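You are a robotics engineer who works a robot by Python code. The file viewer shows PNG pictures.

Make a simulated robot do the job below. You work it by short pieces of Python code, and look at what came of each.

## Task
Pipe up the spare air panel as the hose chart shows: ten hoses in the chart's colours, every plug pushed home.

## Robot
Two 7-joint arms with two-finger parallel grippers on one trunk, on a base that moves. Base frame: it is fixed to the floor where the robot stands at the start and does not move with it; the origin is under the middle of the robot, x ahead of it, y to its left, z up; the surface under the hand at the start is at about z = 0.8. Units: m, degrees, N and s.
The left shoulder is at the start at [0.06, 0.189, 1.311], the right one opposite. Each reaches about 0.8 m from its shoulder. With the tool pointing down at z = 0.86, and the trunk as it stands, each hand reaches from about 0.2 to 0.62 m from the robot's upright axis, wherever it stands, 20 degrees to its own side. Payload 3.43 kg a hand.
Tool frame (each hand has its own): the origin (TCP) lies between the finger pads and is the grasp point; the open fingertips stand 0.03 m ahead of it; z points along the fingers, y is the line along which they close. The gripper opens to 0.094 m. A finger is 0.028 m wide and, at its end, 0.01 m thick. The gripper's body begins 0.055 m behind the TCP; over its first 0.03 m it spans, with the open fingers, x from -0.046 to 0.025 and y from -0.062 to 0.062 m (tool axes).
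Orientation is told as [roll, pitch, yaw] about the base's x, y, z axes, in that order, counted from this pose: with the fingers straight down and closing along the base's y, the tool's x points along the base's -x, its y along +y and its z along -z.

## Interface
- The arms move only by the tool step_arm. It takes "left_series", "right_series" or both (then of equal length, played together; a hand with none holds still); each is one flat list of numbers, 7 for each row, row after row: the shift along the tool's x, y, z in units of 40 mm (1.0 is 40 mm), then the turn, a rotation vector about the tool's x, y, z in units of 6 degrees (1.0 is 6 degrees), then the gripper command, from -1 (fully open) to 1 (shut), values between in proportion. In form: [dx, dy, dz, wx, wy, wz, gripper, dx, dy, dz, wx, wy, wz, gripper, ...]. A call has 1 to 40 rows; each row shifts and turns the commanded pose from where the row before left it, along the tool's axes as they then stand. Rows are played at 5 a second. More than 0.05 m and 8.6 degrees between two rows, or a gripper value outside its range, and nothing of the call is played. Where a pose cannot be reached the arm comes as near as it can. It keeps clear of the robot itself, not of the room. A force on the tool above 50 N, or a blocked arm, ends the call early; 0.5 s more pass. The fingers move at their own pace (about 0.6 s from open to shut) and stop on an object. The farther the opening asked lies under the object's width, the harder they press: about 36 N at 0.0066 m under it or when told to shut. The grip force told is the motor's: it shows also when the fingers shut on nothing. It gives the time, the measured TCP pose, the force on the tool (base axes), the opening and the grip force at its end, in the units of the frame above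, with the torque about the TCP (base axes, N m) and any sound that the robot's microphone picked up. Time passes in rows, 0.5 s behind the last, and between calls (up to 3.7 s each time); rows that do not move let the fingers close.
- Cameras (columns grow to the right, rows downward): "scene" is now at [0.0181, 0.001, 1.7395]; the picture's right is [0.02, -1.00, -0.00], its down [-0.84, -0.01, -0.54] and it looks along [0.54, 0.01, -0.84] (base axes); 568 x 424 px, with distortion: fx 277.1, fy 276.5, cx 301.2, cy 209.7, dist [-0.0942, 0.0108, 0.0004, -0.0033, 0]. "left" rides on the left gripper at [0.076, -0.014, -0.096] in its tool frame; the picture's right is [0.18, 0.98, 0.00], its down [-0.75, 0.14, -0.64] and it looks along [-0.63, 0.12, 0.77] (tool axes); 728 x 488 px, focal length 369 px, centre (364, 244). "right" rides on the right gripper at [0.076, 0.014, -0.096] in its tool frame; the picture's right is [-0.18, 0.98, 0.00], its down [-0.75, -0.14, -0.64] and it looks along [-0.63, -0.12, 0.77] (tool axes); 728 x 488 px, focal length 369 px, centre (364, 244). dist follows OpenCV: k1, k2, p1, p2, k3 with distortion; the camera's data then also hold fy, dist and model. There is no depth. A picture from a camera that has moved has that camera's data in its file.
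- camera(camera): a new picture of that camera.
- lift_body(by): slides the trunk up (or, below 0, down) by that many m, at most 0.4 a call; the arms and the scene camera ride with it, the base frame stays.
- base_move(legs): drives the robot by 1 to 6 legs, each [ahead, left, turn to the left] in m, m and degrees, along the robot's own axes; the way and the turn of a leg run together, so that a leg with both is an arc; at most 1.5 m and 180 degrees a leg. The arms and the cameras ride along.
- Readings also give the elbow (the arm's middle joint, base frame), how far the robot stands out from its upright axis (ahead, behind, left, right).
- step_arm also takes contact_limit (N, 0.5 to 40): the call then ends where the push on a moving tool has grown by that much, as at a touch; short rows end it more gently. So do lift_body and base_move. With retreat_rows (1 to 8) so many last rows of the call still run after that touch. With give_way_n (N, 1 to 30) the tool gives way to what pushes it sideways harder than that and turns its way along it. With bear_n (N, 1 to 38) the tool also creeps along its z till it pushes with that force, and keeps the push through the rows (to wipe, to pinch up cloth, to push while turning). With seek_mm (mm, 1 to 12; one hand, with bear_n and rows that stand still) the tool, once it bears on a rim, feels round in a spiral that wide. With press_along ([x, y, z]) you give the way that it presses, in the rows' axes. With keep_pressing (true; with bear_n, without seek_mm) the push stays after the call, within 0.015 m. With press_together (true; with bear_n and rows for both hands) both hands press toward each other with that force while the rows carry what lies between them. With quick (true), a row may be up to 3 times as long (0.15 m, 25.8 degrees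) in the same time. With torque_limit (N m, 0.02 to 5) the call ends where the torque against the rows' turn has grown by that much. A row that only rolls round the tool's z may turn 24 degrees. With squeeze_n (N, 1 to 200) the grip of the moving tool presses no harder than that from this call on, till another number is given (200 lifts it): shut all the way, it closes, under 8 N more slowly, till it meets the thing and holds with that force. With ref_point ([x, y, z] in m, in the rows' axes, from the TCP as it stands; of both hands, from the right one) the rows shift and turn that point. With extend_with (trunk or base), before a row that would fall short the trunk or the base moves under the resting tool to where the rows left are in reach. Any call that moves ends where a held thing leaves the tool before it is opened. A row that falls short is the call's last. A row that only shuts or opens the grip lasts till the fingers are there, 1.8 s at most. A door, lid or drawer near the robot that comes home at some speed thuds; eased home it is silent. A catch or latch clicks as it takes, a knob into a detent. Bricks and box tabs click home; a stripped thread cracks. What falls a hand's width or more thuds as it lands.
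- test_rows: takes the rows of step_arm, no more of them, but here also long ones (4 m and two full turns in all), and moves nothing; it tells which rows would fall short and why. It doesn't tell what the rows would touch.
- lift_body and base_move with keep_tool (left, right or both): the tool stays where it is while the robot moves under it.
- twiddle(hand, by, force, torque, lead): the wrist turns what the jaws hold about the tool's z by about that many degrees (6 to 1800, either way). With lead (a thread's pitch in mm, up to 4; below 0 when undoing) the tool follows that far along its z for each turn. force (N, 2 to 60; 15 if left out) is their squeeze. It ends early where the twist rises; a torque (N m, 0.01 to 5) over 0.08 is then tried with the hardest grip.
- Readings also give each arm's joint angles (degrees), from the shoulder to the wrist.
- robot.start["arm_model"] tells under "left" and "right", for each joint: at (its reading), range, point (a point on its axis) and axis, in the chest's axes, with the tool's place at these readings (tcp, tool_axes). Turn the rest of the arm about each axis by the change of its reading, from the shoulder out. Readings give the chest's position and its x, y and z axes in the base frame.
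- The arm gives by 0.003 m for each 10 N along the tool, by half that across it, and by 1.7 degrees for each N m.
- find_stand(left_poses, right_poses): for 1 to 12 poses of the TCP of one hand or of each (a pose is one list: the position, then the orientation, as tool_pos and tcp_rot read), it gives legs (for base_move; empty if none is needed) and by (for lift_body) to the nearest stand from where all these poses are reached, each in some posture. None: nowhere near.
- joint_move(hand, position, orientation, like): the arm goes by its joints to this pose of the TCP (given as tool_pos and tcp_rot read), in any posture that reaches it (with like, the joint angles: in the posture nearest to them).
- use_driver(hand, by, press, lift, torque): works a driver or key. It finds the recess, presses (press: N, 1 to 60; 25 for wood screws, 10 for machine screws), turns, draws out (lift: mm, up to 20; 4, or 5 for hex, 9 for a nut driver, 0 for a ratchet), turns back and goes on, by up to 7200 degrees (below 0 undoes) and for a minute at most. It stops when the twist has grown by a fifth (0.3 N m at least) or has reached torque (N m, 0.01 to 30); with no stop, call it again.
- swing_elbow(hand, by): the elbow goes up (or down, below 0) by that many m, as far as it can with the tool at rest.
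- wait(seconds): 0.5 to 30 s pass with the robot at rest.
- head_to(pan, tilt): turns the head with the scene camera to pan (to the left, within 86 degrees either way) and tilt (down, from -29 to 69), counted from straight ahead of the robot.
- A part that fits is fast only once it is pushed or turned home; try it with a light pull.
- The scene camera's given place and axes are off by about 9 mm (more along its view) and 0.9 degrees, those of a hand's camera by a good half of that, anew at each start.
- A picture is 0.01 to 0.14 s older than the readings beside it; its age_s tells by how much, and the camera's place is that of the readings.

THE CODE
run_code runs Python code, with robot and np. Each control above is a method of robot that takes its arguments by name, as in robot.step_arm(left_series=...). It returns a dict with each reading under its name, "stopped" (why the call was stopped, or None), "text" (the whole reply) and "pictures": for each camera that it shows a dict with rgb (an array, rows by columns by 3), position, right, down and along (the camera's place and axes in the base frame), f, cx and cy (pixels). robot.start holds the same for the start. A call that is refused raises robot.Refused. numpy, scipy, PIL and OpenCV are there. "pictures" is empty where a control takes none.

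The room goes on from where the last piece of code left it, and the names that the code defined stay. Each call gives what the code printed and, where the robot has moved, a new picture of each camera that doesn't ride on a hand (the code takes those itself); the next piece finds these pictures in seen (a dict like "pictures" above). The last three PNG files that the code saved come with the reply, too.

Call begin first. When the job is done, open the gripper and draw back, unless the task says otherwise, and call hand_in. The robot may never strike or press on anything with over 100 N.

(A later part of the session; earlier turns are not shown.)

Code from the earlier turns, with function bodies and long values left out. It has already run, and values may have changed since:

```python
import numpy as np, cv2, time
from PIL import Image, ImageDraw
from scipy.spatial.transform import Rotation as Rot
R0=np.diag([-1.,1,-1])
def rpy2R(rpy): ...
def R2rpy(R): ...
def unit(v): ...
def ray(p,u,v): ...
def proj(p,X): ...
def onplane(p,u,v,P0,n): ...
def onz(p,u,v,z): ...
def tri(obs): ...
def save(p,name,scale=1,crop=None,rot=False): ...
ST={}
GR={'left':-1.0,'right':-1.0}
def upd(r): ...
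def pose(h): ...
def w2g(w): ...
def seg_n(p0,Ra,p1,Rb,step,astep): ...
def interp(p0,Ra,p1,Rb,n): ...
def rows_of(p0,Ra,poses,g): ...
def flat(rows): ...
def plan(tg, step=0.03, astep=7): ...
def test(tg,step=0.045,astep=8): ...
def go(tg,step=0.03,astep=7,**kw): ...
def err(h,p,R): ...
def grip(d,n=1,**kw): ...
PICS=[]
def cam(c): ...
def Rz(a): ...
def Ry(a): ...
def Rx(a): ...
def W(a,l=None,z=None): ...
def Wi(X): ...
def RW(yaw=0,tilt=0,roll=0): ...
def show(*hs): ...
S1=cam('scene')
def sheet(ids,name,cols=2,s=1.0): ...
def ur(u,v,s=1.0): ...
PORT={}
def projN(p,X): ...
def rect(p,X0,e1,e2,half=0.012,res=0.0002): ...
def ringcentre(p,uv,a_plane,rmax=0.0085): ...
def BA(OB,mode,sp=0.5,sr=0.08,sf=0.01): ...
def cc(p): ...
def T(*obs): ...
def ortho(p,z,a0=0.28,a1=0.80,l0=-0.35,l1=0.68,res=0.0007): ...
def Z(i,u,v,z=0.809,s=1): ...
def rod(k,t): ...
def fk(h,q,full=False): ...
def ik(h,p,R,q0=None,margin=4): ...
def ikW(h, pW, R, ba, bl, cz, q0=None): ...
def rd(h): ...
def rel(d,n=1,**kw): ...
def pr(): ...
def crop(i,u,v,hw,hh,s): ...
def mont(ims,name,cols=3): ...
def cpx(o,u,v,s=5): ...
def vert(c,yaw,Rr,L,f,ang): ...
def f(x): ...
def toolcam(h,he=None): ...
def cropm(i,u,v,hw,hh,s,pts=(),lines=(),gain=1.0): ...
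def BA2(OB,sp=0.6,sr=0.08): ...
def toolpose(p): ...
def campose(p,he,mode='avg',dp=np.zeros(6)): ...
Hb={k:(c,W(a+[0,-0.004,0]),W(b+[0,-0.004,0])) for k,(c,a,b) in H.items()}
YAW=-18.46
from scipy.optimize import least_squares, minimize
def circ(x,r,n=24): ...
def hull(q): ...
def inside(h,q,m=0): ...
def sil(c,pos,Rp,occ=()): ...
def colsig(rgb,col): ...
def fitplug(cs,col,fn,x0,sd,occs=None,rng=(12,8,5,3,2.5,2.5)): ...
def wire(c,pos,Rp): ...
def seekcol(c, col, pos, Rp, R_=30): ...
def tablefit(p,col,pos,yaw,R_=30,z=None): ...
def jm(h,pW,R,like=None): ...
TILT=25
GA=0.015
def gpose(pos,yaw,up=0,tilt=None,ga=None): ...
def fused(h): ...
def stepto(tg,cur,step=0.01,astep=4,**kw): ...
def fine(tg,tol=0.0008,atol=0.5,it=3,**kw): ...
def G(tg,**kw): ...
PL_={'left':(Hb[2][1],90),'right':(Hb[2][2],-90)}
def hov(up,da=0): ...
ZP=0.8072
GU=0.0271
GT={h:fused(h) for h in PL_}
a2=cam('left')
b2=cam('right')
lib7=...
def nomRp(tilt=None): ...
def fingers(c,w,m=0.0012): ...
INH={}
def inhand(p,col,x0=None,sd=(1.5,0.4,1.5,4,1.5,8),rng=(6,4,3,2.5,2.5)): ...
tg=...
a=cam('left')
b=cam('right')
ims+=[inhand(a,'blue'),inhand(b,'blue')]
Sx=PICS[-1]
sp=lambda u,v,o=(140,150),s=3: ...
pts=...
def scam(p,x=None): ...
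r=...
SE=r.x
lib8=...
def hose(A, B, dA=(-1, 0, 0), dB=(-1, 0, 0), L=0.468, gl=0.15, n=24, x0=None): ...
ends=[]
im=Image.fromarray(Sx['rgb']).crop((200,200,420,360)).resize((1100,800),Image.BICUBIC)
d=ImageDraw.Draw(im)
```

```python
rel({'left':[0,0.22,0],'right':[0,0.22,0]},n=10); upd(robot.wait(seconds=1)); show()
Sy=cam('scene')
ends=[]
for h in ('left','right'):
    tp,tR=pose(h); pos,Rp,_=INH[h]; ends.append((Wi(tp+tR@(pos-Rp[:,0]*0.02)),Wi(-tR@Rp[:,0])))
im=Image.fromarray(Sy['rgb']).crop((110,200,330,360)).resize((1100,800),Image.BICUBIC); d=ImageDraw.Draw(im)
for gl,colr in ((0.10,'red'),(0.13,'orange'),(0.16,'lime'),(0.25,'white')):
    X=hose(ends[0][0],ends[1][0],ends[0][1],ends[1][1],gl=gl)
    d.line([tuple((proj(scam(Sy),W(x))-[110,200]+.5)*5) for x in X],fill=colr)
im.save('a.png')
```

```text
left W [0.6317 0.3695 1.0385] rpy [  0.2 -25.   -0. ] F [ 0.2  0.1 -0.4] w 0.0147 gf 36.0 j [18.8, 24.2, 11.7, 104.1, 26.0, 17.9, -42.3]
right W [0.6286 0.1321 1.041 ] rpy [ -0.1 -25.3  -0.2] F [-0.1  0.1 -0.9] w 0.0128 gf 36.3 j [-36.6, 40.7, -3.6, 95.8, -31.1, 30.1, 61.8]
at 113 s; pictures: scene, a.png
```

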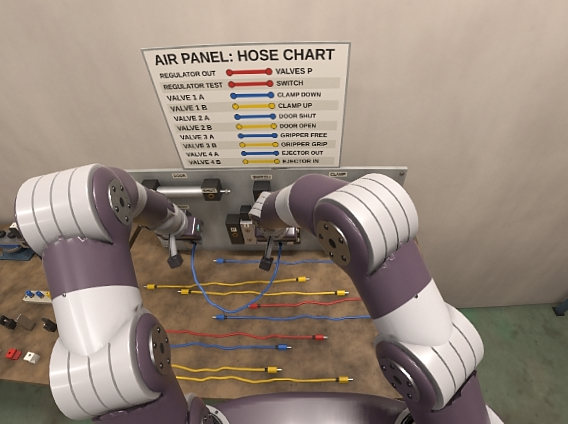

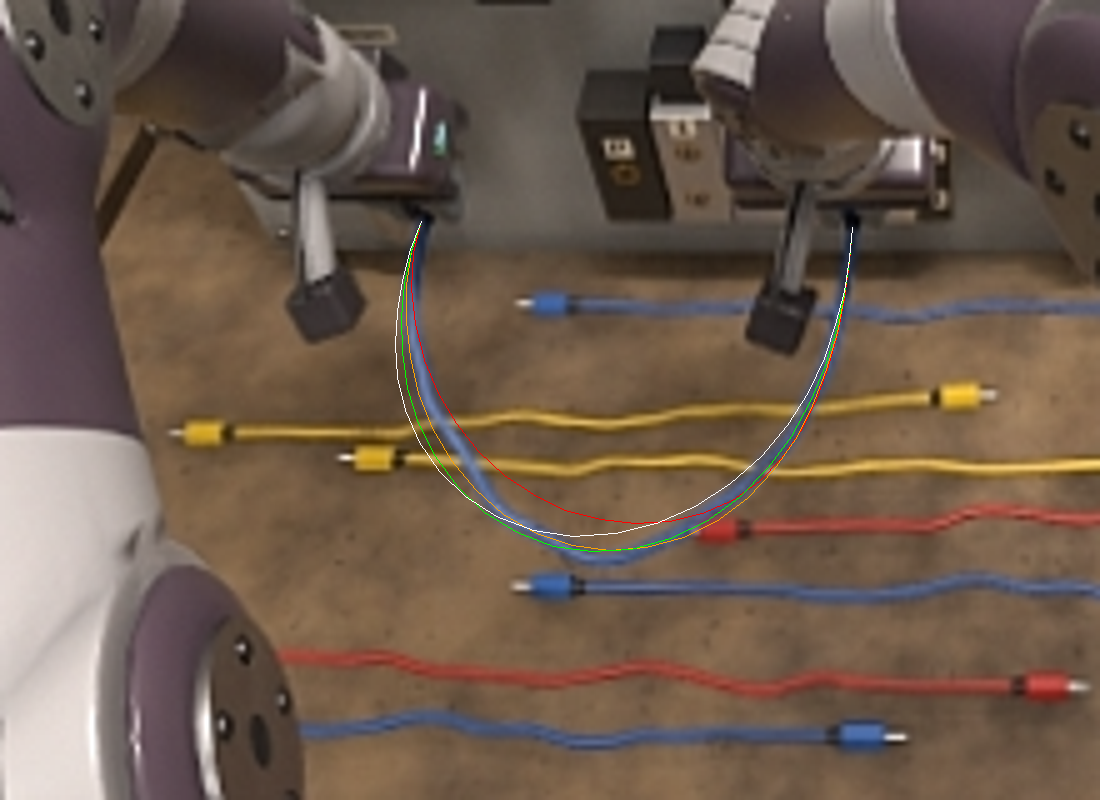

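```python
CON={'ROUT-P':'red','TEST-SW':'red','A1-DOWN':'blue','B1-UP':'yellow','A2-SHUT':'blue','B2-OPEN':'yellow','A3-FREE':'blue','B3-GRIP':'yellow','A4-EOUT':'blue','B4-EIN':'yellow'}
PW={k:Wi(PORT[k]) for k in PORT}
ARCH={}
for c in CON:
    a_,b_=c.split('-'); X=hose(PW[a_]-[0.032,0,0],PW[b_]-[0.032,0,0],gl=0.14)
    X=np.vstack([PW[a_],X,PW[b_]]); t=np.arange(len(X)); tt=np.linspace(0,len(X)-1,120); ARCH[c]=np.stack([np.interp(tt,t,X[:,k]) for k in range(3)],1)
def boxes(h,w=0.022):
    cy=-0.017 if h=='left' else 0.017
    return {'tip':([-.014,-w/2-.011,0.004],[.014,w/2+.011,.03]),'fin':([-.014,-w/2-.017,-.055],[.014,w/2+.017,.004]),'body':([-.025,-.048,-.11],[.025,.048,-.052]),
     'blk':([-.046,-.03,-.108],[-.025,.03,-.068]),'wrist':([-.04,-.045,-.25],[.04,.045,-.11]),'cam':([.065,cy-.02,-.128],[.105,cy+.02,-.085]),'stalk':([.025,-.012,-.135],[.08,.012,-.11])}
def gdist(h,tp,R,X):
    Q=(X-tp)@R; best=(1,None)
    for n,(lo,hi) in boxes(h).items():
        d=np.maximum(np.array(lo)-Q,Q-np.array(hi)); s=np.linalg.norm(np.maximum(d,0),axis=1)+np.minimum(d.max(1),0)
        if s.min()<best[0]: best=(s.min(),n)
    return best[0]-0.003,best[1]
def portpose(k,back=0,roll=0,yaw=0):
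    Rr=Rz(yaw)@Rx(roll); return PW[k]+Rr@np.array([-0.012-GA-back,0,GU]),Rr@Ry(-TILT)@R0
def clash(k,c,roll=0,h='left'):
    return min(gdist(h,*portpose(k,b,roll),ARCH[c]) for b in (0,0.01,0.025))
for c in CON:
    for k in c.split('-'):
        s=[]
        for o in CON:
            if o==c: continue
            d,n=clash(k,o)
            if d<0.012:
                rr=max((clash(k,o,r_)[0],r_) for r_ in (-45,-30,-15,15,30,45))
                s.append('%s %s %.0f (r%d:%.0f)'%(o,n,d*1000,rr[1],rr[0]*1000))
        print(c,k,'|','; '.join(s))
im=Image.new('RGB',(1400,1150),'gray'); d=ImageDraw.Draw(im)
for c,X in ARCH.items():
    d.line([((0.55-x[1])*1900,(1.13-x[2])*1900) for x in X],fill=CON[c],width=6)
    d.line([((0.55-x[1])*1900,700+(0.73-x[0])*1900) for x in X],fill=CON[c],width=6)
for k,x in PW.items(): d.text(((0.55-x[1])*1900,(1.13-x[2])*1900-18),k,fill='white')
im.save('a.png')
```

```text
ROUT-P ROUT | B2-OPEN wrist -13 (r-45:12)
ROUT-P P | TEST-SW cam -17 (r-30:-1); A2-SHUT wrist -10 (r15:29)
TEST-SW TEST | B2-OPEN wrist -23 (r-45:48)
TEST-SW SW | 
A1-DOWN A1 | TEST-SW body -13 (r45:7)
A1-DOWN DOWN | 
B1-UP B1 | ROUT-P fin 11 (r30:22); TEST-SW wrist -29 (r45:39); A1-DOWN fin -17 (r-45:0); A2-SHUT fin 8 (r15:-4); B2-OPEN tip 10 (r-30:12)
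B1-UP UP | 
A2-SHUT A2 | TEST-SW body -13 (r45:35)
A2-SHUT SHUT | 
B2-OPEN B2 | TEST-SW wrist -42 (r45:67); A1-DOWN fin 5 (r15:1); B1-UP tip 6 (r15:8); A2-SHUT fin -17 (r45:-2); A3-FREE fin 9 (r-45:32)
B2-OPEN OPEN | 
A3-FREE A3 | TEST-SW wrist -10 (r45:64)
A3-FREE FREE | B1-UP wrist -29 (r45:96); B4-EIN body -14 (r-45:12)
B3-GRIP B3 | TEST-SW wrist -19 (r45:96); A1-DOWN cam 3 (r-15:11); A2-SHUT fin 9 (r45:32); A3-FREE fin -17 (r-45:-2); A4-EOUT fin 7 (r-45:29)
B3-GRIP GRIP | B1-UP wrist -42 (r45:55); A4-EOUT body -27 (r45:22)
A4-EOUT A4 | A1-DOWN cam -0 (r-45:32)
A4-EOUT EOUT | A1-DOWN body 9 (r45:72); B1-UP body -6 (r-30:23)
B4-EIN B4 | A1-DOWN cam -13 (r45:8); B1-UP body 8 (r-15:17); A3-FREE fin 7 (r45:29); A4-EOUT fin -17 (r-45:-4)
B4-EIN EIN | B1-UP body -22 (r45:46)
at 113 s; pictures: a.png
```

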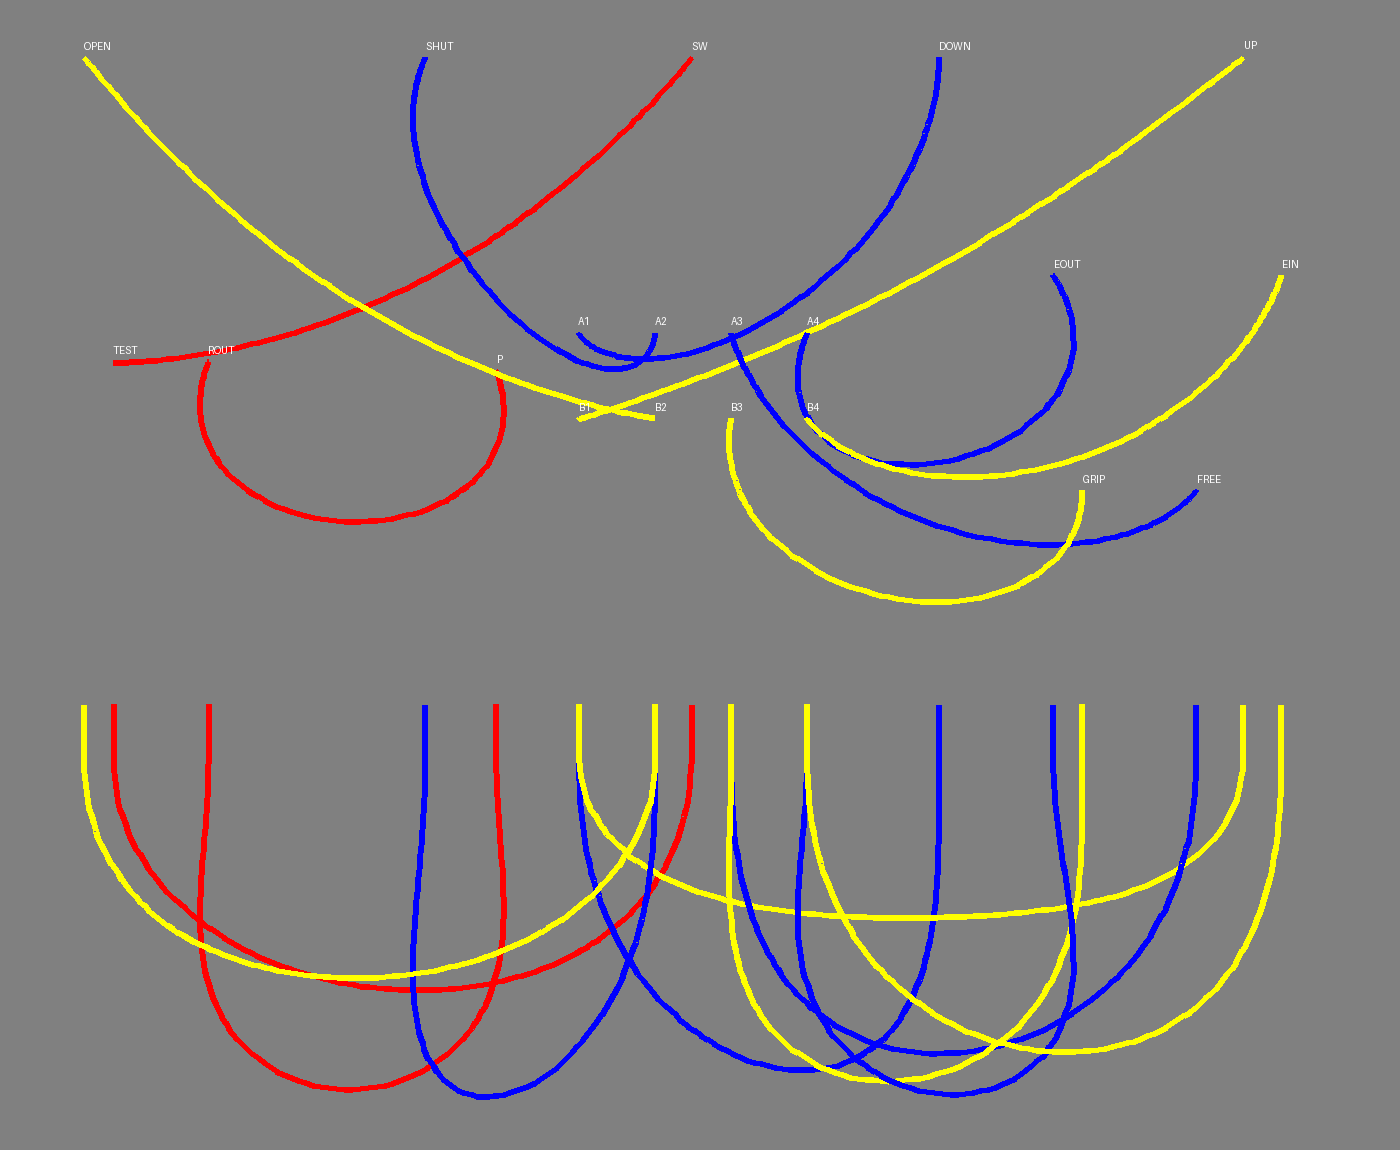

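```python
def sortho(p,z=0.804,a0=0.27,a1=0.80,l0=-0.45,l1=0.72,res=0.0008,grid=True):
    c=scam(p); aa=np.arange(a1,a0,-res); ll=np.arange(l1,l0,-res); L,A=np.meshgrid(ll,aa)
    X=np.stack([A,L,np.full_like(A,z)],-1)@Rz(YAW).T-c['position']
    x=(X@c['right'])/(X@c['along']); y=(X@c['down'])/(X@c['along']); k1,k2,p1,p2,k3=c['dist']; r2=x*x+y*y; f=1+k1*r2+k2*r2*r2
    u=c['cx']+c['f']*(x*f+2*p1*x*y+p2*(r2+2*x*x)); v=c['cy']+c['fy']*(y*f+p1*(r2+2*y*y)+2*p2*x*y)
    im=cv2.remap(p['rgb'],u.astype(np.float32),v.astype(np.float32),cv2.INTER_CUBIC)
    if grid:
        ov=im.copy()
        for l in np.arange(-0.4,0.71,0.1): j=int((l1-l)/res); cv2.line(ov,(j,0),(j,len(aa)),(255,255,255),1); cv2.putText(im,'%.1f'%l,(j+2,12),0,0.45,(0,255,0)); cv2.putText(ov,'%.1f'%l,(j+2,12),0,0.45,(0,255,0))
        for a in np.arange(0.3,0.8,0.05): j=int((a1-a)/res); cv2.line(ov,(0,j),(len(ll),j),(255,255,255),1); cv2.putText(im,'%.2f'%a,(0,j),0,0.45,(0,255,0)); cv2.putText(ov,'%.2f'%a,(0,j),0,0.45,(0,255,0))
        im=cv2.addWeighted(im,0.75,ov,0.25,0)
    return im
save(sortho(S1),'a.png')
```

```text
at 113 s; pictures: a.png
```

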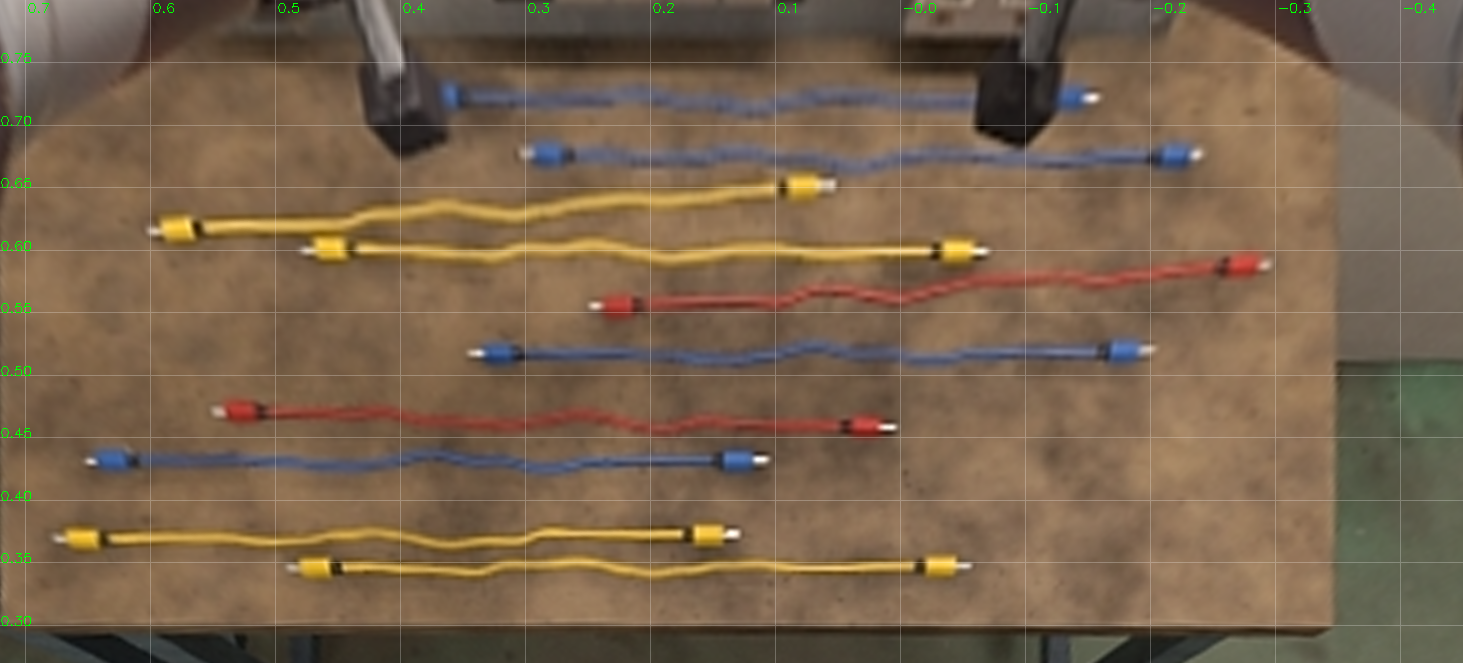

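```python
lib9=r'''
def base_to(a,l,keep=None):
    x,y,th=ST['robot x, y, heading']; d=Rz(-th)@(W(a,l,0)-np.array([x,y,0])); dt=YAW-th
    if np.linalg.norm(d)<0.012 and abs(dt)<1: return
    kw={'keep_tool':keep} if keep else {}
    r=upd(robot.base_move(legs=[[float(d[0]),float(d[1]),float(dt if abs(dt)>0.7 else 0)]],**kw))
    print('base',r['stopped'],Wi(ST['chest position']),ST['robot x, y, heading'][2])
def trunk_to(z,keep=None):
    d=z-ST['chest position'][2]
    if abs(d)<0.01: return
    kw={'keep_tool':keep} if keep else {}
    r=upd(robot.lift_body(by=float(d),**kw)); print('trunk',r['stopped'],ST['chest position'][2])
def safe(tg,step=0.025,astep=6,**kw):
    t=test(tg)
    if 'every row is in reach' not in t:
        raise RuntimeError(t)
    r=go(tg,step=step,astep=astep,**kw)
    if r['stopped']: show(); raise RuntimeError('stopped')
    return r
def SG(tg,**kw): return safe({h:[tg[h]] for h in tg},**kw)
'''
open('lib9.py','w').write(lib9); exec(lib9)
safe({'left':[(W(0.63,0.17,1.04),RW(0,25)),(W(0.61,0.22,1.02),RW(45,25)),(W(0.59,0.25,0.96),RW(90,25))],
      'right':[(W(0.63,-0.07,1.04),RW(0,25)),(W(0.61,-0.14,1.02),RW(-45,25)),(W(0.59,-0.205,0.96),RW(-90,25))]}); show()
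base_to(-0.02,0.02); show()
PL_={'left':(W(0.3985,0.213,ZP),90),'right':(W(0.3985,-0.283,ZP),-90)}
SG(hov(0.03)); show()
a=cam('left');b=cam('right'); sheet([a['id'],b['id']],'b.png')
```

```text
left W [0.5895 0.2483 0.9616] rpy [  0.1 -25.1  89.7] F [-0.6  0.6 -0.4] w 0.0147 gf 36.3 j [-11.3, 32.2, 25.4, 88.6, -36.0, 44.9, 129.2]
right W [ 0.5915 -0.2057  0.9571] rpy [ -0.  -25.  -89.8] F [-0.1  0.4 -0.1] w 0.0127 gf 36.4 j [-2.1, 37.0, 16.0, 96.7, -42.0, 39.1, 127.3]
base None [-0.0109  0.0221  1.164 ] -18.2
left W [0.4573 0.2195 0.9623] rpy [  0.  -25.   89.6] F [-0.   0.3  0.1] w 0.0147 gf 35.7 j [-11.2, 32.2, 25.5, 88.6, -36.2, 44.7, 129.3]
right W [ 0.4594 -0.2368  0.9557] rpy [ -0.  -25.  -89.8] F [ 0.1 -0.1 -0.1] w 0.0127 gf 36.0 j [-2.0, 37.2, 16.0, 96.5, -42.0, 39.1, 127.1]
left W [0.3986 0.1966 0.8641] rpy [  0.1 -25.2  90.2] F [ 0.8  0.2 -0.6] w 0.0147 gf 35.7 j [-16.3, 35.3, 38.0, 89.8, -47.2, 33.8, 149.8]
right W [ 0.4016 -0.2669  0.8656] rpy [  0.1 -24.9 -89.9] F [ 0.1  0.3 -0.3] w 0.0127 gf 35.8 j [2.4, 37.2, 31.8, 98.0, -66.5, 27.3, 151.2]
at 122 s; pictures: scene, b.png
```

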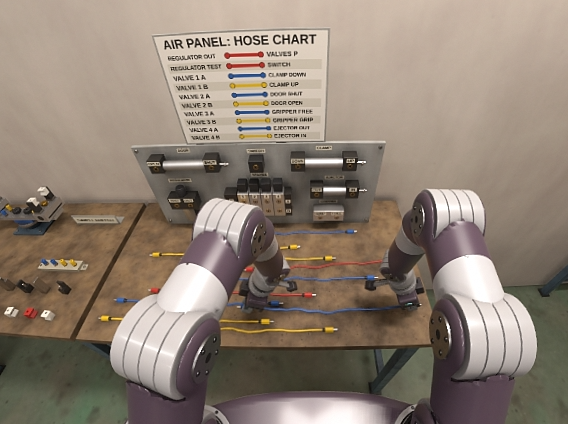

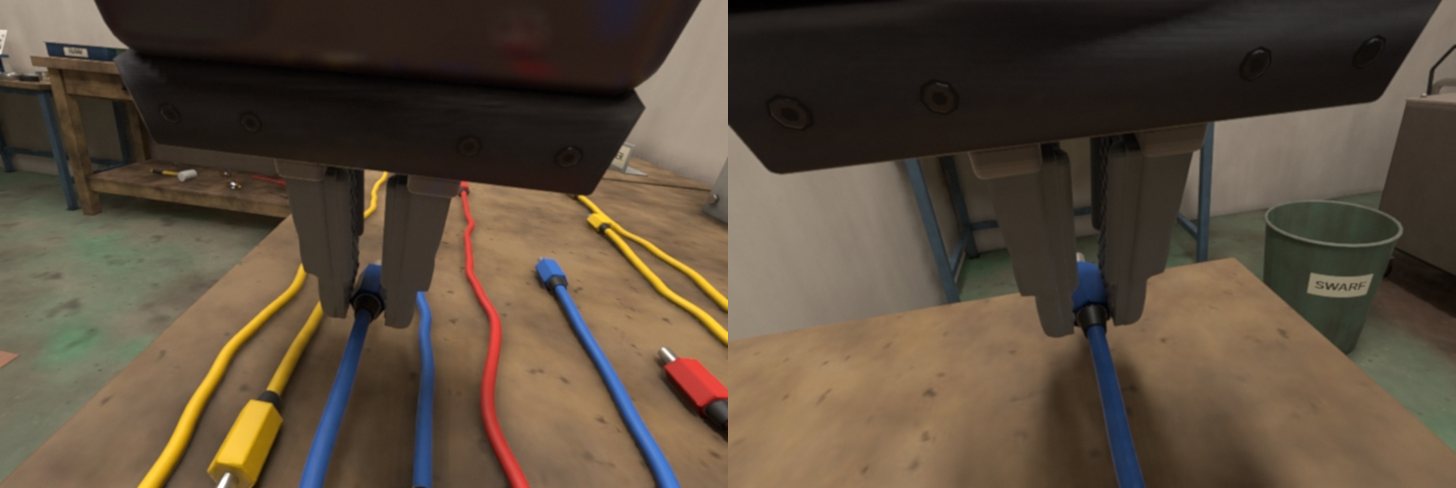

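```python
libA=r'''
def hov(up,da=0): return {h:gpose(PL_[h][0]+W(da,0,0),PL_[h][1],up) for h in PL_}
def putdown(up=0.0015,w=0.021):
    print(fine(hov(0.015),it=2,tol=0.001))
    cur={h:fused(h) for h in PL_}; stepto(hov(up),cur,step=0.003,contact_limit=3); show()
    grip({h:w2g(w) for h in PL_},n=2)
    rel({h:[0,0,0.05] for h in PL_},n=4)
def look(col,R_=30,name='a.png'):
    ims=[];ids=[]
    for h in PL_:
        p=cam(h); pos,yaw,info,im=tablefit(p,col,*PL_[h],R_=R_); print(h,'plug',Wi(pos),'moved',(Wi(pos-PL_[h][0])*1000).round(1)[:2],'yaw %.1f'%yaw,info['med'],info['n'],info['tot']); ims.append(im); PL_[h]=(pos,yaw); ids.append(p['id'])
    sheet(ids,'b.png'); mont(ims,name,2); return ims
'''
open('libA.py','w').write(libA); exec(libA)
putdown(); look('blue')
HOS={k:dict(col=Hb[k][0],left=(np.r_[Hb[k][1][:2],ZP],90),right=(np.r_[Hb[k][2][:2],ZP],-90)) for k in Hb}
HOS[2].update(PL_)
```

```text
{'left': (array([ 0. , -0.6,  0.4]), array([0.2, 0.1, 0.2])), 'right': (array([0.9, 1.7, 0.5]), array([ 0.1, -0.1,  0.3]))}
STOPPED: stopped in row 5 (right hand): the force on the tool changed by as much as was asked; the commanded pose now lies on the row's line, as far along as the tool got
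left W [0.3988 0.1974 0.8375] rpy [ -0.2 -24.9  89.9] F [-0.3 -0.1  0.1] w 0.0147 gf 35.9 j [-16.0, 38.8, 40.1, 86.4, -50.1, 31.9, 152.7]
right W [ 0.3985 -0.2668  0.8387] rpy [  0.  -25.3 -89.9] F [-0.4 -1.1  2.8] w 0.0127 gf 36.2 j [2.4, 40.5, 35.3, 93.3, -70.4, 27.0, 155.6]
left plug [0.3988 0.2137 0.8072] moved [0.3 0.7] yaw 89.8 0.25 80 92
right plug [ 0.3992 -0.2831  0.8072] moved [ 0.7 -0.1] yaw -90.4 0.25 99 112
at 127 s; pictures: scene, b.png, a.png
```

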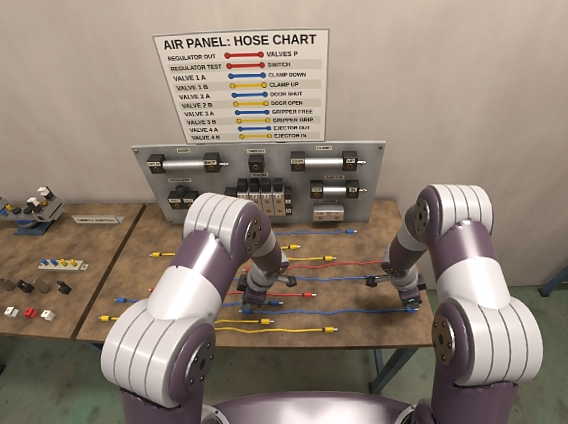

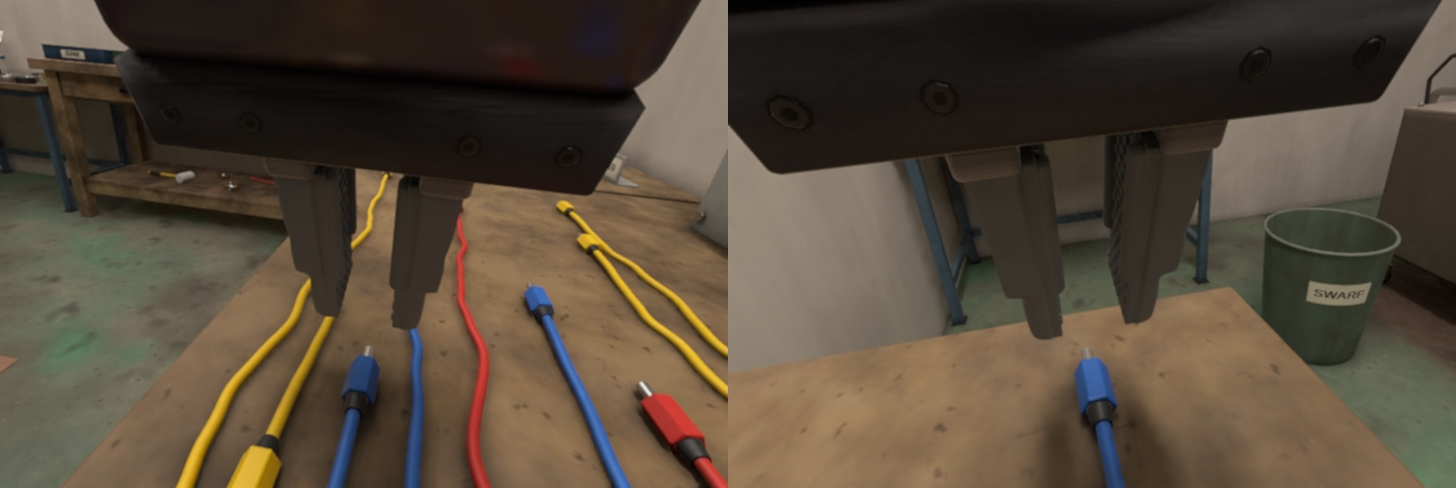

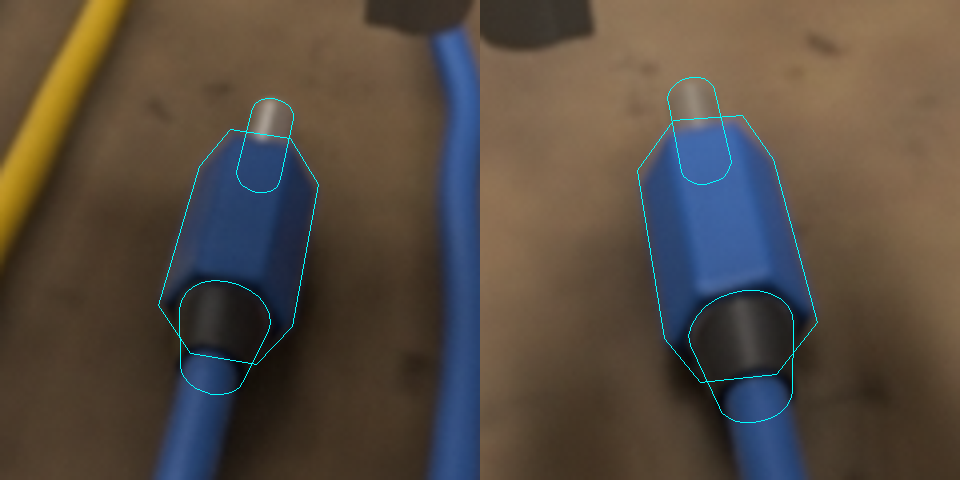

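```python
libB=r'''
def Fw(h): return Wi(ST[h+'_force'])
def approach(k,ba,bl,cz=1.16,w=0.023,da=0,lift=0.07):
    global PL_
    PL_={h:HOS[k][h] for h in ('left','right')}
    if min(pose(h)[0][2] for h in PL_)<0.89: rel({h:[0,0,0.9-pose(h)[0][2]] for h in PL_},n=2)
    base_to(ba,bl); trunk_to(cz)
    for h in PL_: GR[h]=w2g(w)
    safe({h:[hov(lift,da)[h],hov(0.035,da)[h]] for h in PL_}); show()
    look(HOS[k]['col'])
def grasp(col,off=None):
    off=off or {}
    def tg(up): return {h:gpose(PL_[h][0]+W(off.get(h,0),0,0),PL_[h][1],up) for h in PL_}
    SG(tg(0.016),step=0.01,contact_limit=4); e=fine(tg(0.016),contact_limit=4); print(e)
    cur={h:fused(h) for h in PL_}; r=stepto(tg(0.003),cur,step=0.003,contact_limit=3)
    e=fine(tg(0.003),it=2,contact_limit=3); print(e)
    for i in range(5):
        upd(robot.wait(seconds=0.5)); d={}
        for h in PL_:
            z=fused(h)[0][2]
            if Fw(h)[2]<1.5: d[h]=[0,0,-min(0.003,max(0.001,z-0.8332+0.0003))]
        if not d: break
        rel(d,n=2)
    upd(robot.wait(seconds=0.5))
    for h in PL_: print(h,'touch',Wi(fused(h)[0]),Fw(h).round(1))
    if max(pose(h)[0][2] for h in PL_)>0.8362: raise RuntimeError('stands high')
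    rel({h:[0,0,max(0,Fw(h)[2])/4000+0.0006] for h in PL_},n=1)
    grip({h:1 for h in PL_})
    global GT; GT={h:fused(h) for h in PL_}
    for h in PL_: print(h,'w',ST[h+'_width'],'by grasp',(nomRp().T@GT[h][1].T@(PL_[h][0]-GT[h][0])*1000).round(1))
'''
open('libB.py','w').write(libB); exec(libB)
HOS[5]['right']=(HOS[5]['right'][0],-90)
approach(5,0.06,0.0)
```

```text
base None [ 0.0608 -0.0062  1.1558] -18.6
left W [0.5521 0.2113 0.8687] rpy [  0.1 -25.   89.8] F [ 0.  -0.9 -0.4] w 0.0232 gf 0.1 j [-8.1, 45.3, 29.3, 76.9, -40.9, 39.7, 132.4]
right W [ 0.5847 -0.2571  0.8694] rpy [ -0.2 -25.  -89.9] F [-0.3 -0.2  0.3] w 0.0224 gf 0.1 j [-2.9, 54.9, 16.0, 77.0, -40.2, 41.0, 125.7]
left plug [0.5492 0.2258 0.8072] moved [-0.3  2. ] yaw 93.7 0.27 85 96
right plug [ 0.5827 -0.2708  0.8072] moved [-1.7  0.1] yaw -86.7 0.26 104 118
at 131 s; pictures: scene, b.png, a.png
```

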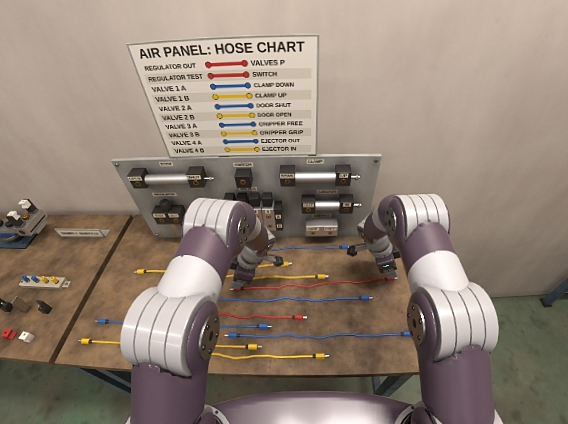

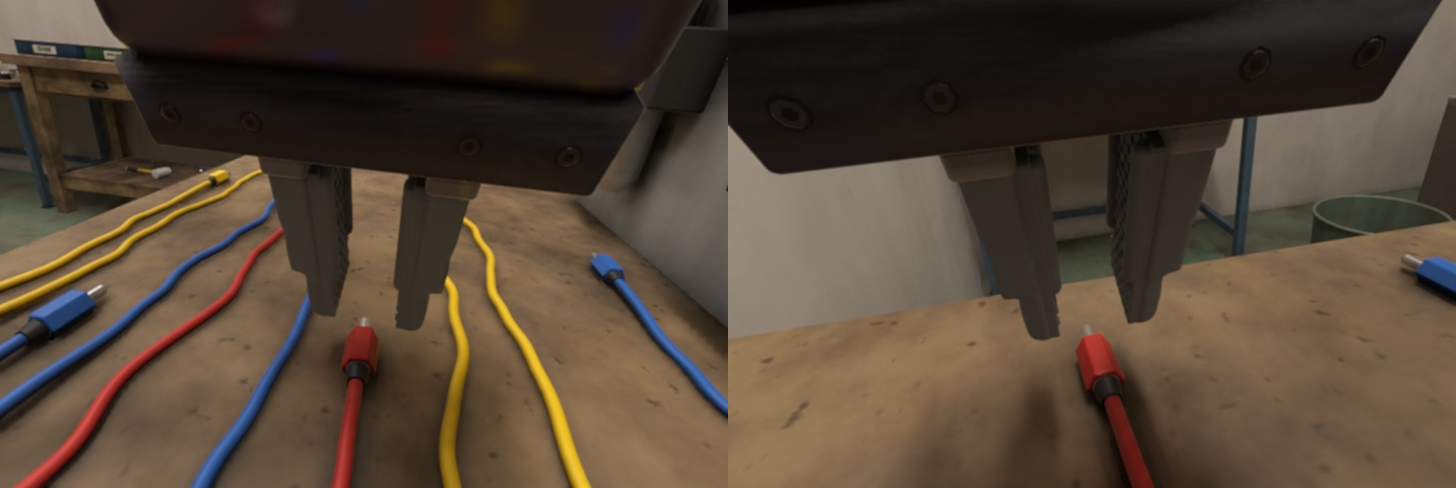

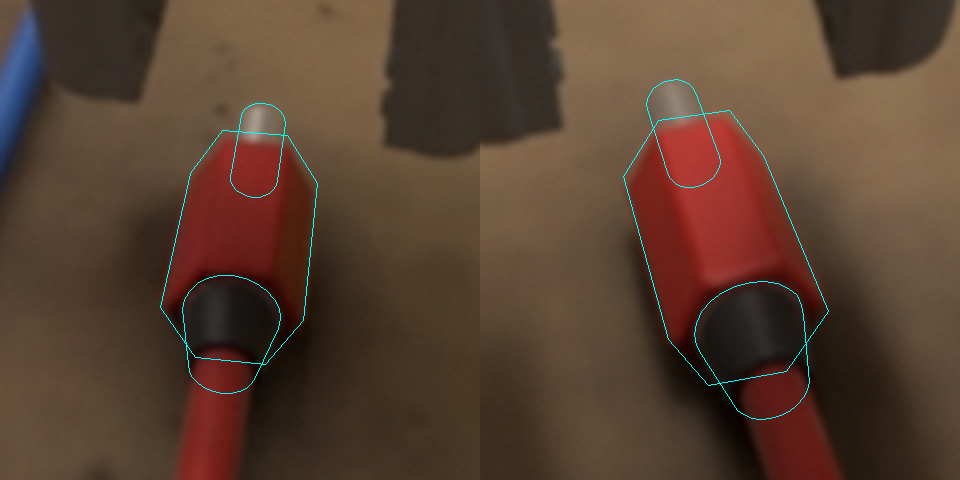

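```python
grasp('red')
rel({h:[0,0,0.04] for h in PL_},n=3); show()
RA=cam('left');RB=cam('right')
PL_={'left':(W(0.486,0.195,ZP),87),'right':(W(0.462,-0.300,ZP),-93)}
base_to(0.0,0.0)
SG(hov(0.03)); show()
a=cam('left');b=cam('right'); sheet([a['id'],b['id']],'b.png')
```

```text
{'left': (array([-0.3,  0.7, -0.4]), array([ 0. ,  0.2, -0.1])), 'right': (array([ 0.1, -0.4, -0. ]), array([0.1, 0.1, 0.1]))}
{'left': (array([ 0.2, -0.7, -0.8]), array([ 0.,  0., -0.])), 'right': (array([ 0.3, -0.2,  0.4]), array([-0.4,  0. , -0. ]))}
left touch [0.5504 0.2104 0.8327] [-2.1 -0.4  2.6]
right touch [ 0.5816 -0.2557  0.8338] [-0.3 -0.6  4.2]
left w 0.0147 by grasp [ 14.   1. -26.]
right w 0.0146 by grasp [ 15.3   0.1 -27.5]
left W [0.5492 0.2118 0.873 ] rpy [  0.1 -25.   93.8] F [-1.  -0.3  0.9] w 0.0147 gf 35.8 j [-7.7, 45.2, 29.2, 76.0, -38.6, 41.5, 133.4]
right W [ 0.5802 -0.2548  0.8731] rpy [ -0.1 -24.6 -86.6] F [ 0.3  0.3 -0.1] w 0.0146 gf 36.0 j [-3.0, 52.3, 17.7, 79.0, -41.7, 38.6, 124.6]
base None [0.0033 0.0007 1.1563] -18.3
left W [0.4883 0.1779 0.8627] rpy [ -0.  -24.8  87.3] F [-1.   0.7 -0.6] w 0.0147 gf 36.3 j [-13.0, 45.3, 30.5, 76.2, -40.1, 39.8, 134.0]
right W [ 0.4609 -0.2842  0.8628] rpy [  0.3 -24.6 -93.2] F [-0.3  0.1 -0.3] w 0.0146 gf 35.9 j [1.5, 44.0, 26.4, 88.1, -51.1, 32.6, 138.1]
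at 146 s; pictures: scene, b.png
```

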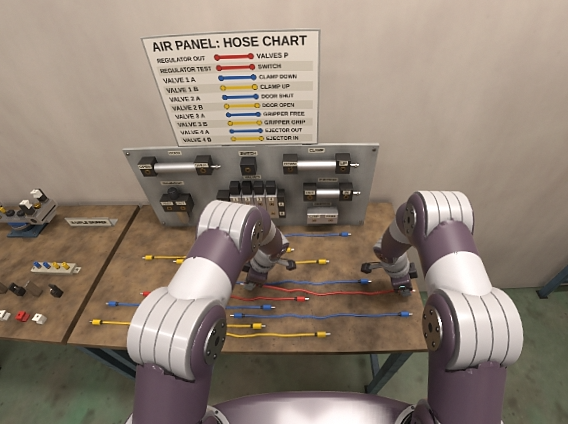

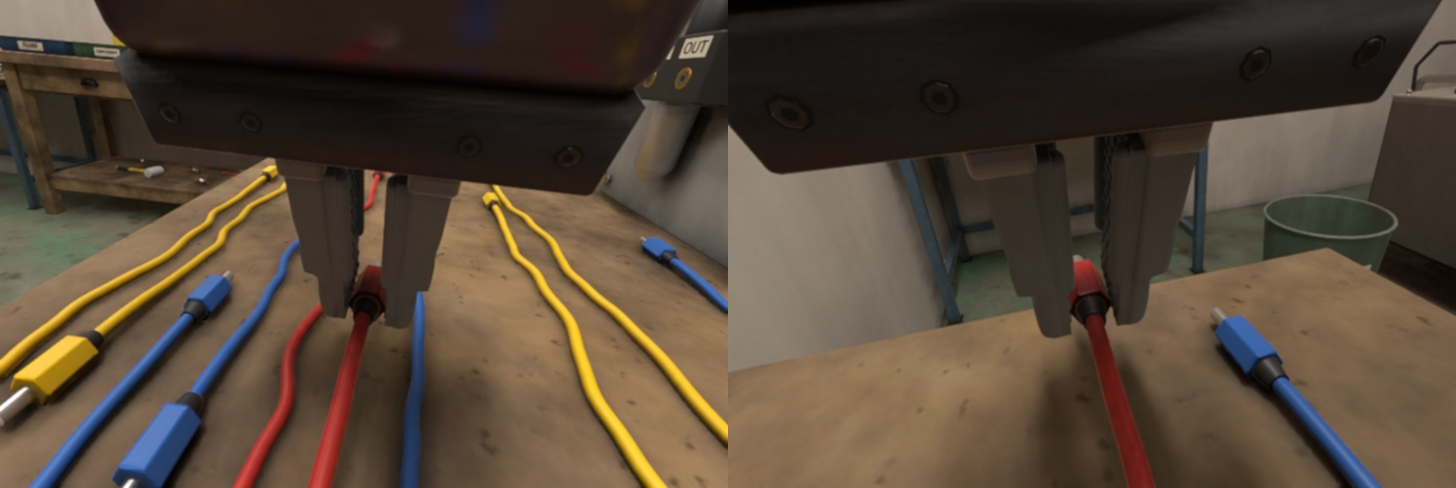

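```python
PL_={'left':(W(0.482,0.195,ZP),87.5),'right':(W(0.460,-0.300,ZP),-92.5)}
putdown(); look('red'); HOS[5].update(PL_)
HOS[3]['left']=(HOS[3]['left'][0],94); HOS[3]['right']=(HOS[3]['right'][0],-86)
approach(3,0.11,0.29)
```

```text
{'left': (array([-0.1, -1.4,  0.1]), array([-0.1,  0. , -0.2])), 'right': (array([-0.2,  1.3,  0.8]), array([ 0.2,  0. , -0.4]))}
left W [0.4818 0.1804 0.8335] rpy [ -0.  -25.3  87.5] F [-0.1  1.5 -0.4] w 0.0147 gf 35.9 j [-13.1, 48.7, 32.3, 73.9, -42.7, 38.1, 137.8]
right W [ 0.4611 -0.2854  0.8358] rpy [  0.  -24.7 -92.5] F [ 0.9 -0.8 -0.2] w 0.0146 gf 36.0 j [1.6, 48.2, 28.0, 84.4, -53.8, 31.3, 140.6]
left plug [0.4814 0.195  0.8072] moved [-0.6 -0. ] yaw 87.3 0.27 82 95
right plug [ 0.461  -0.3019  0.8072] moved [ 1.  -1.9] yaw -92.8 0.24 99 111
base None [0.115  0.2862 1.1559] -18.1
left W [0.6111 0.5644 0.8699] rpy [  0.  -25.2  94. ] F [0.2 0.5 0.1] w 0.0232 gf 0.1 j [-0.1, 45.9, 30.2, 73.5, -41.5, 39.9, 128.4]
right W [0.6454 0.094  0.8707] rpy [  0.2 -25.2 -86.2] F [-0.7  0.3 -0.5] w 0.0235 gf 0.1 j [-9.9, 54.9, 18.2, 73.1, -38.1, 43.3, 126.8]
left plug [0.6092 0.5741 0.8072] moved [-2.4 -3.7] yaw 94.1 0.21 92 102
right plug [0.6435 0.078  0.8072] moved [-3.5  0.1] yaw -86.5 0.25 99 114
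at 157 s; pictures: scene, b.png, a.png
```

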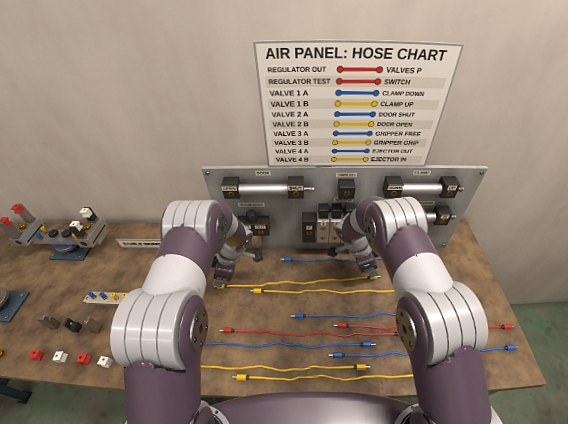

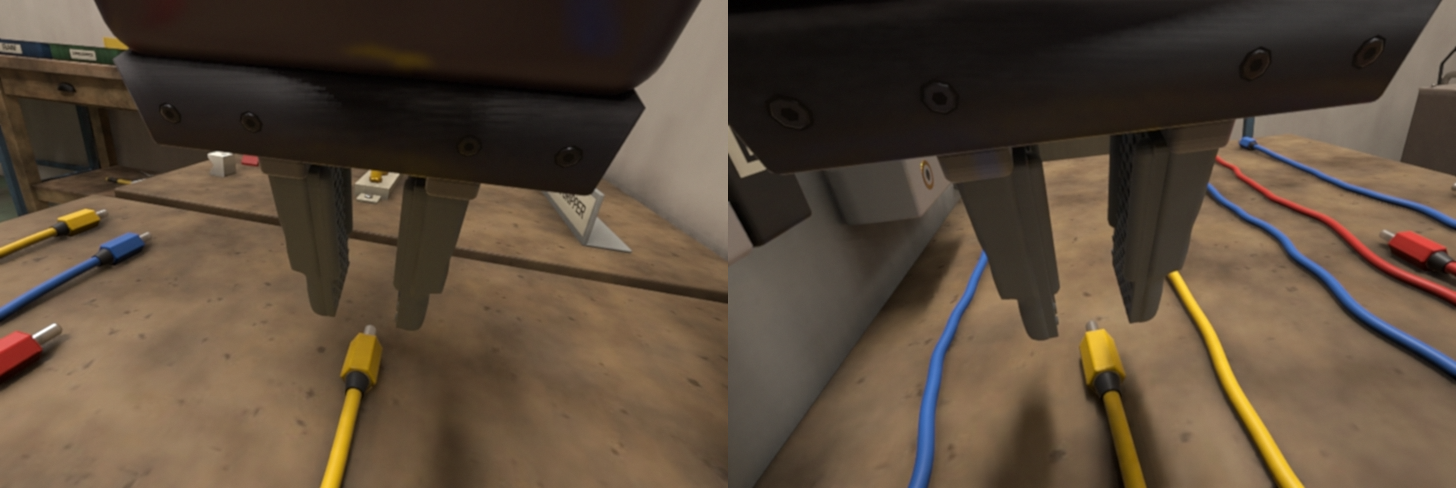

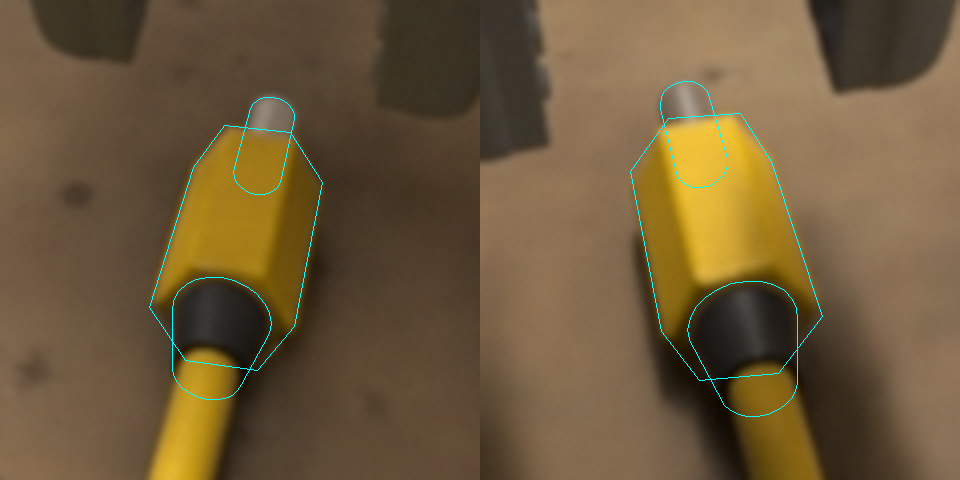

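```python
grasp('yellow')
rel({h:[0,0,0.05] for h in PL_},n=3); show()
YA=cam('left');YB=cam('right')
base_to(0.05,0.08)
PL_={'left':(W(0.546,0.330,ZP),90),'right':(W(0.549,-0.167,ZP),-90)}
SG(hov(0.03)); show()
putdown(); look('yellow'); HOS[3].update(PL_)
```

```text
{'left': (array([ 0.4, -0.7, -0.2]), array([0.1, 0.1, 0.2])), 'right': (array([-0.3, -0.6,  0.7]), array([-0.3, -0. ,  0.2]))}
{'left': (array([0.1, 1.4, 0.6]), array([-0.4, -0.2,  0.2])), 'right': (array([ 1. , -0.7, -0.3]), array([ 0.2, -0.3,  0.2]))}
left touch [0.6117 0.5588 0.8343] [-0.2  0.2  6.1]
right touch [0.6429 0.0945 0.8334] [-0.3  2.1  1.6]
left w 0.0144 by grasp [ 15.5   1.2 -25.7]
right w 0.0146 by grasp [ 15.2   1.3 -25.7]
left W [0.6118 0.5596 0.8844] rpy [  0.2 -25.5  93.8] F [-0.5 -0.9 -0.4] w 0.0144 gf 35.8 j [-0.9, 43.6, 30.4, 74.3, -40.4, 41.4, 127.4]
right W [0.6398 0.0924 0.8836] rpy [ -0.3 -24.9 -86.4] F [ 0.3  0.  -0.5] w 0.0146 gf 35.6 j [-9.7, 51.9, 18.8, 74.7, -37.0, 44.2, 125.7]
base None [0.0512 0.0803 1.1563] -18.6
left W [0.5482 0.315  0.8638] rpy [  0.  -25.2  90.2] F [ 0.2 -0.3 -0.2] w 0.0144 gf 36.6 j [-5.7, 45.4, 31.9, 73.3, -41.4, 39.9, 130.4]
right W [ 0.5482 -0.1504  0.866 ] rpy [  0.2 -24.8 -89.9] F [ 0.  -0.4  0.1] w 0.0146 gf 35.9 j [-5.6, 48.8, 23.8, 79.5, -42.4, 38.4, 131.8]
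{'left': (array([0.8, 1.3, 1. ]), array([-0.1,  0.3,  0.3])), 'right': (array([0. , 0.4, 1. ]), array([ 0.4, -0.1, -0.1]))}
left W [0.5465 0.3165 0.8335] rpy [ -0.3 -25.1  90.4] F [ 0.8 -0.9 -0.5] w 0.0144 gf 36.2 j [-5.5, 49.1, 33.3, 70.5, -43.5, 37.7, 133.2]
right W [ 0.5494 -0.1526  0.8366] rpy [ -0.3 -24.9 -89.8] F [-0.6  0.4 -0.7] w 0.0146 gf 36.5 j [-5.2, 53.3, 24.7, 76.0, -43.9, 37.1, 133.4]
left plug [0.5457 0.3296 0.8072] moved [-0.3 -0.4] yaw 90.6 0.22 85 97
right plug [ 0.5494 -0.1662  0.8072] moved [0.4 0.8] yaw -90.5 0.24 102 113
at 177 s; pictures: scene, b.png, a.png
```

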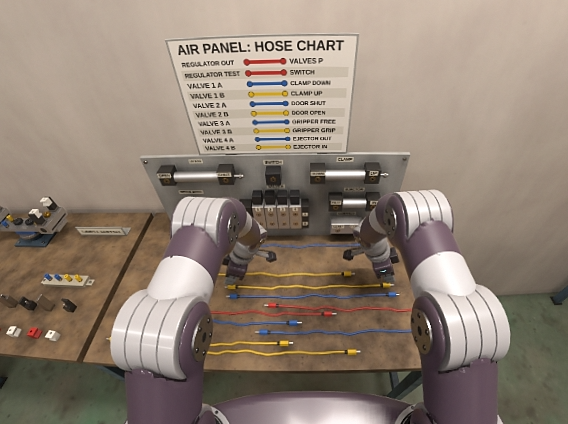

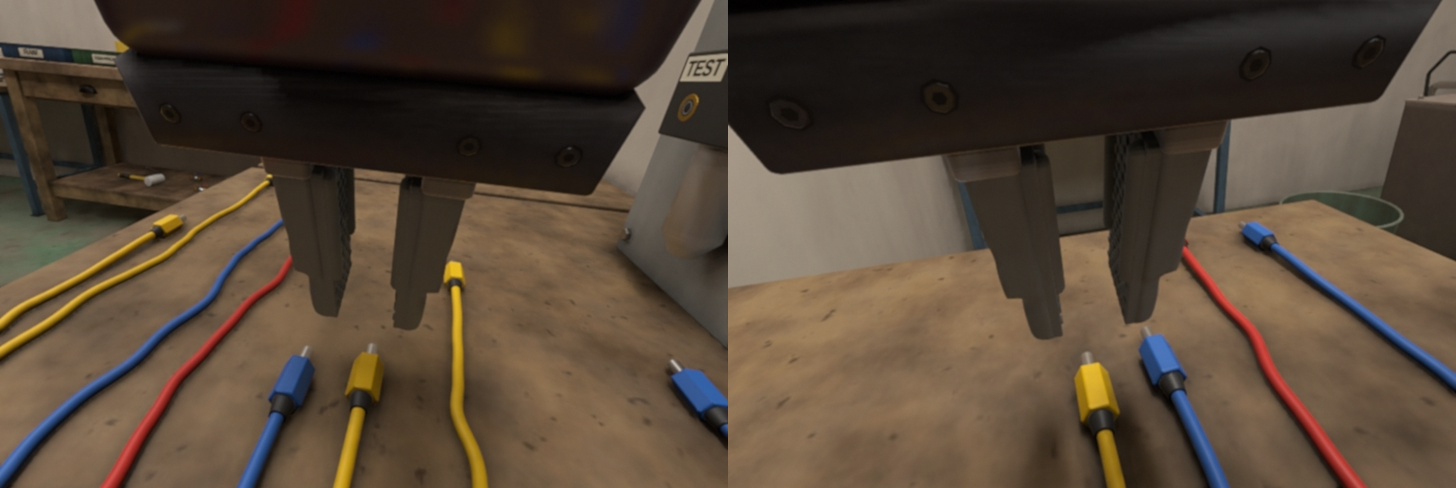

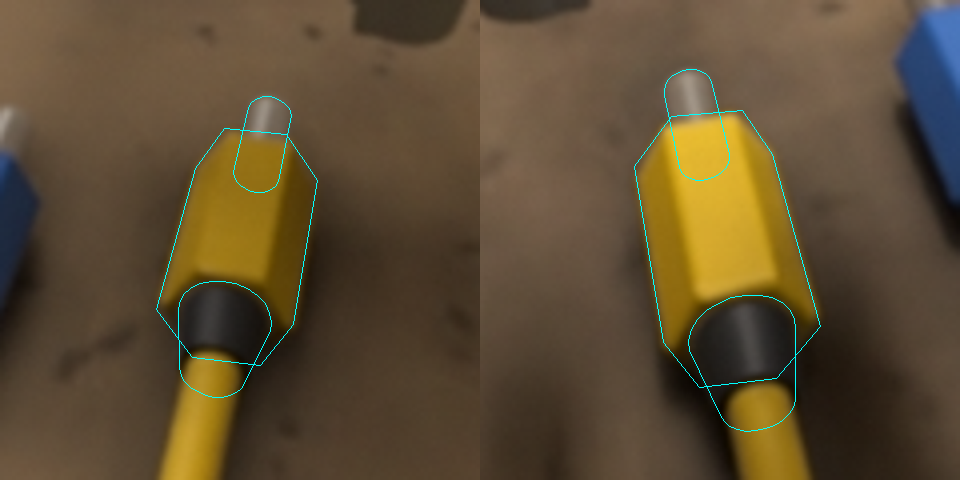

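```python
rel({h:[0,0,0.06] for h in PL_},n=3)
base_to(0.10,0.11); trunk_to(1.10,keep='both')
GR['left']=GR['right']=w2g(0.008)
RT=32
tg={'left':[(W(0.63,0.34,0.93),RW(45,25)),(W(0.66,0.363,0.90),RW(0,RT))],'right':[(W(0.63,-0.14,0.93),RW(-45,25)),(W(0.66,-0.137,0.90),RW(0,RT))]}
safe(tg); show()
PL_={h:HOS[1][h] for h in ('left','right')}
look('blue')
```

```text
base None [0.1016 0.1129 1.1565] -18.4
trunk None 1.1032
left W [0.6609 0.3644 0.9019] rpy [  0.3 -32.2  -0.2] F [ 0.2 -0.   0.2] w 0.0089 gf 0.1 j [9.2, 28.7, 30.8, 90.7, -66.8, -5.3, 58.7]
right W [ 0.6614 -0.1366  0.9   ] rpy [  0.1 -31.7  -0.2] F [-0.7  0.6 -0.1] w 0.0087 gf 0.0 j [8.6, 28.5, 31.1, 90.2, -72.7, -4.7, 65.5]
left plug [0.7166 0.3646 0.8072] moved [-1.2 -0.1] yaw 89.9 0.08 62 62
right plug [ 0.7145 -0.1352  0.8072] moved [-2.4 -1. ] yaw -89.9 0.05 71 71
at 185 s; pictures: scene, b.png, a.png
```

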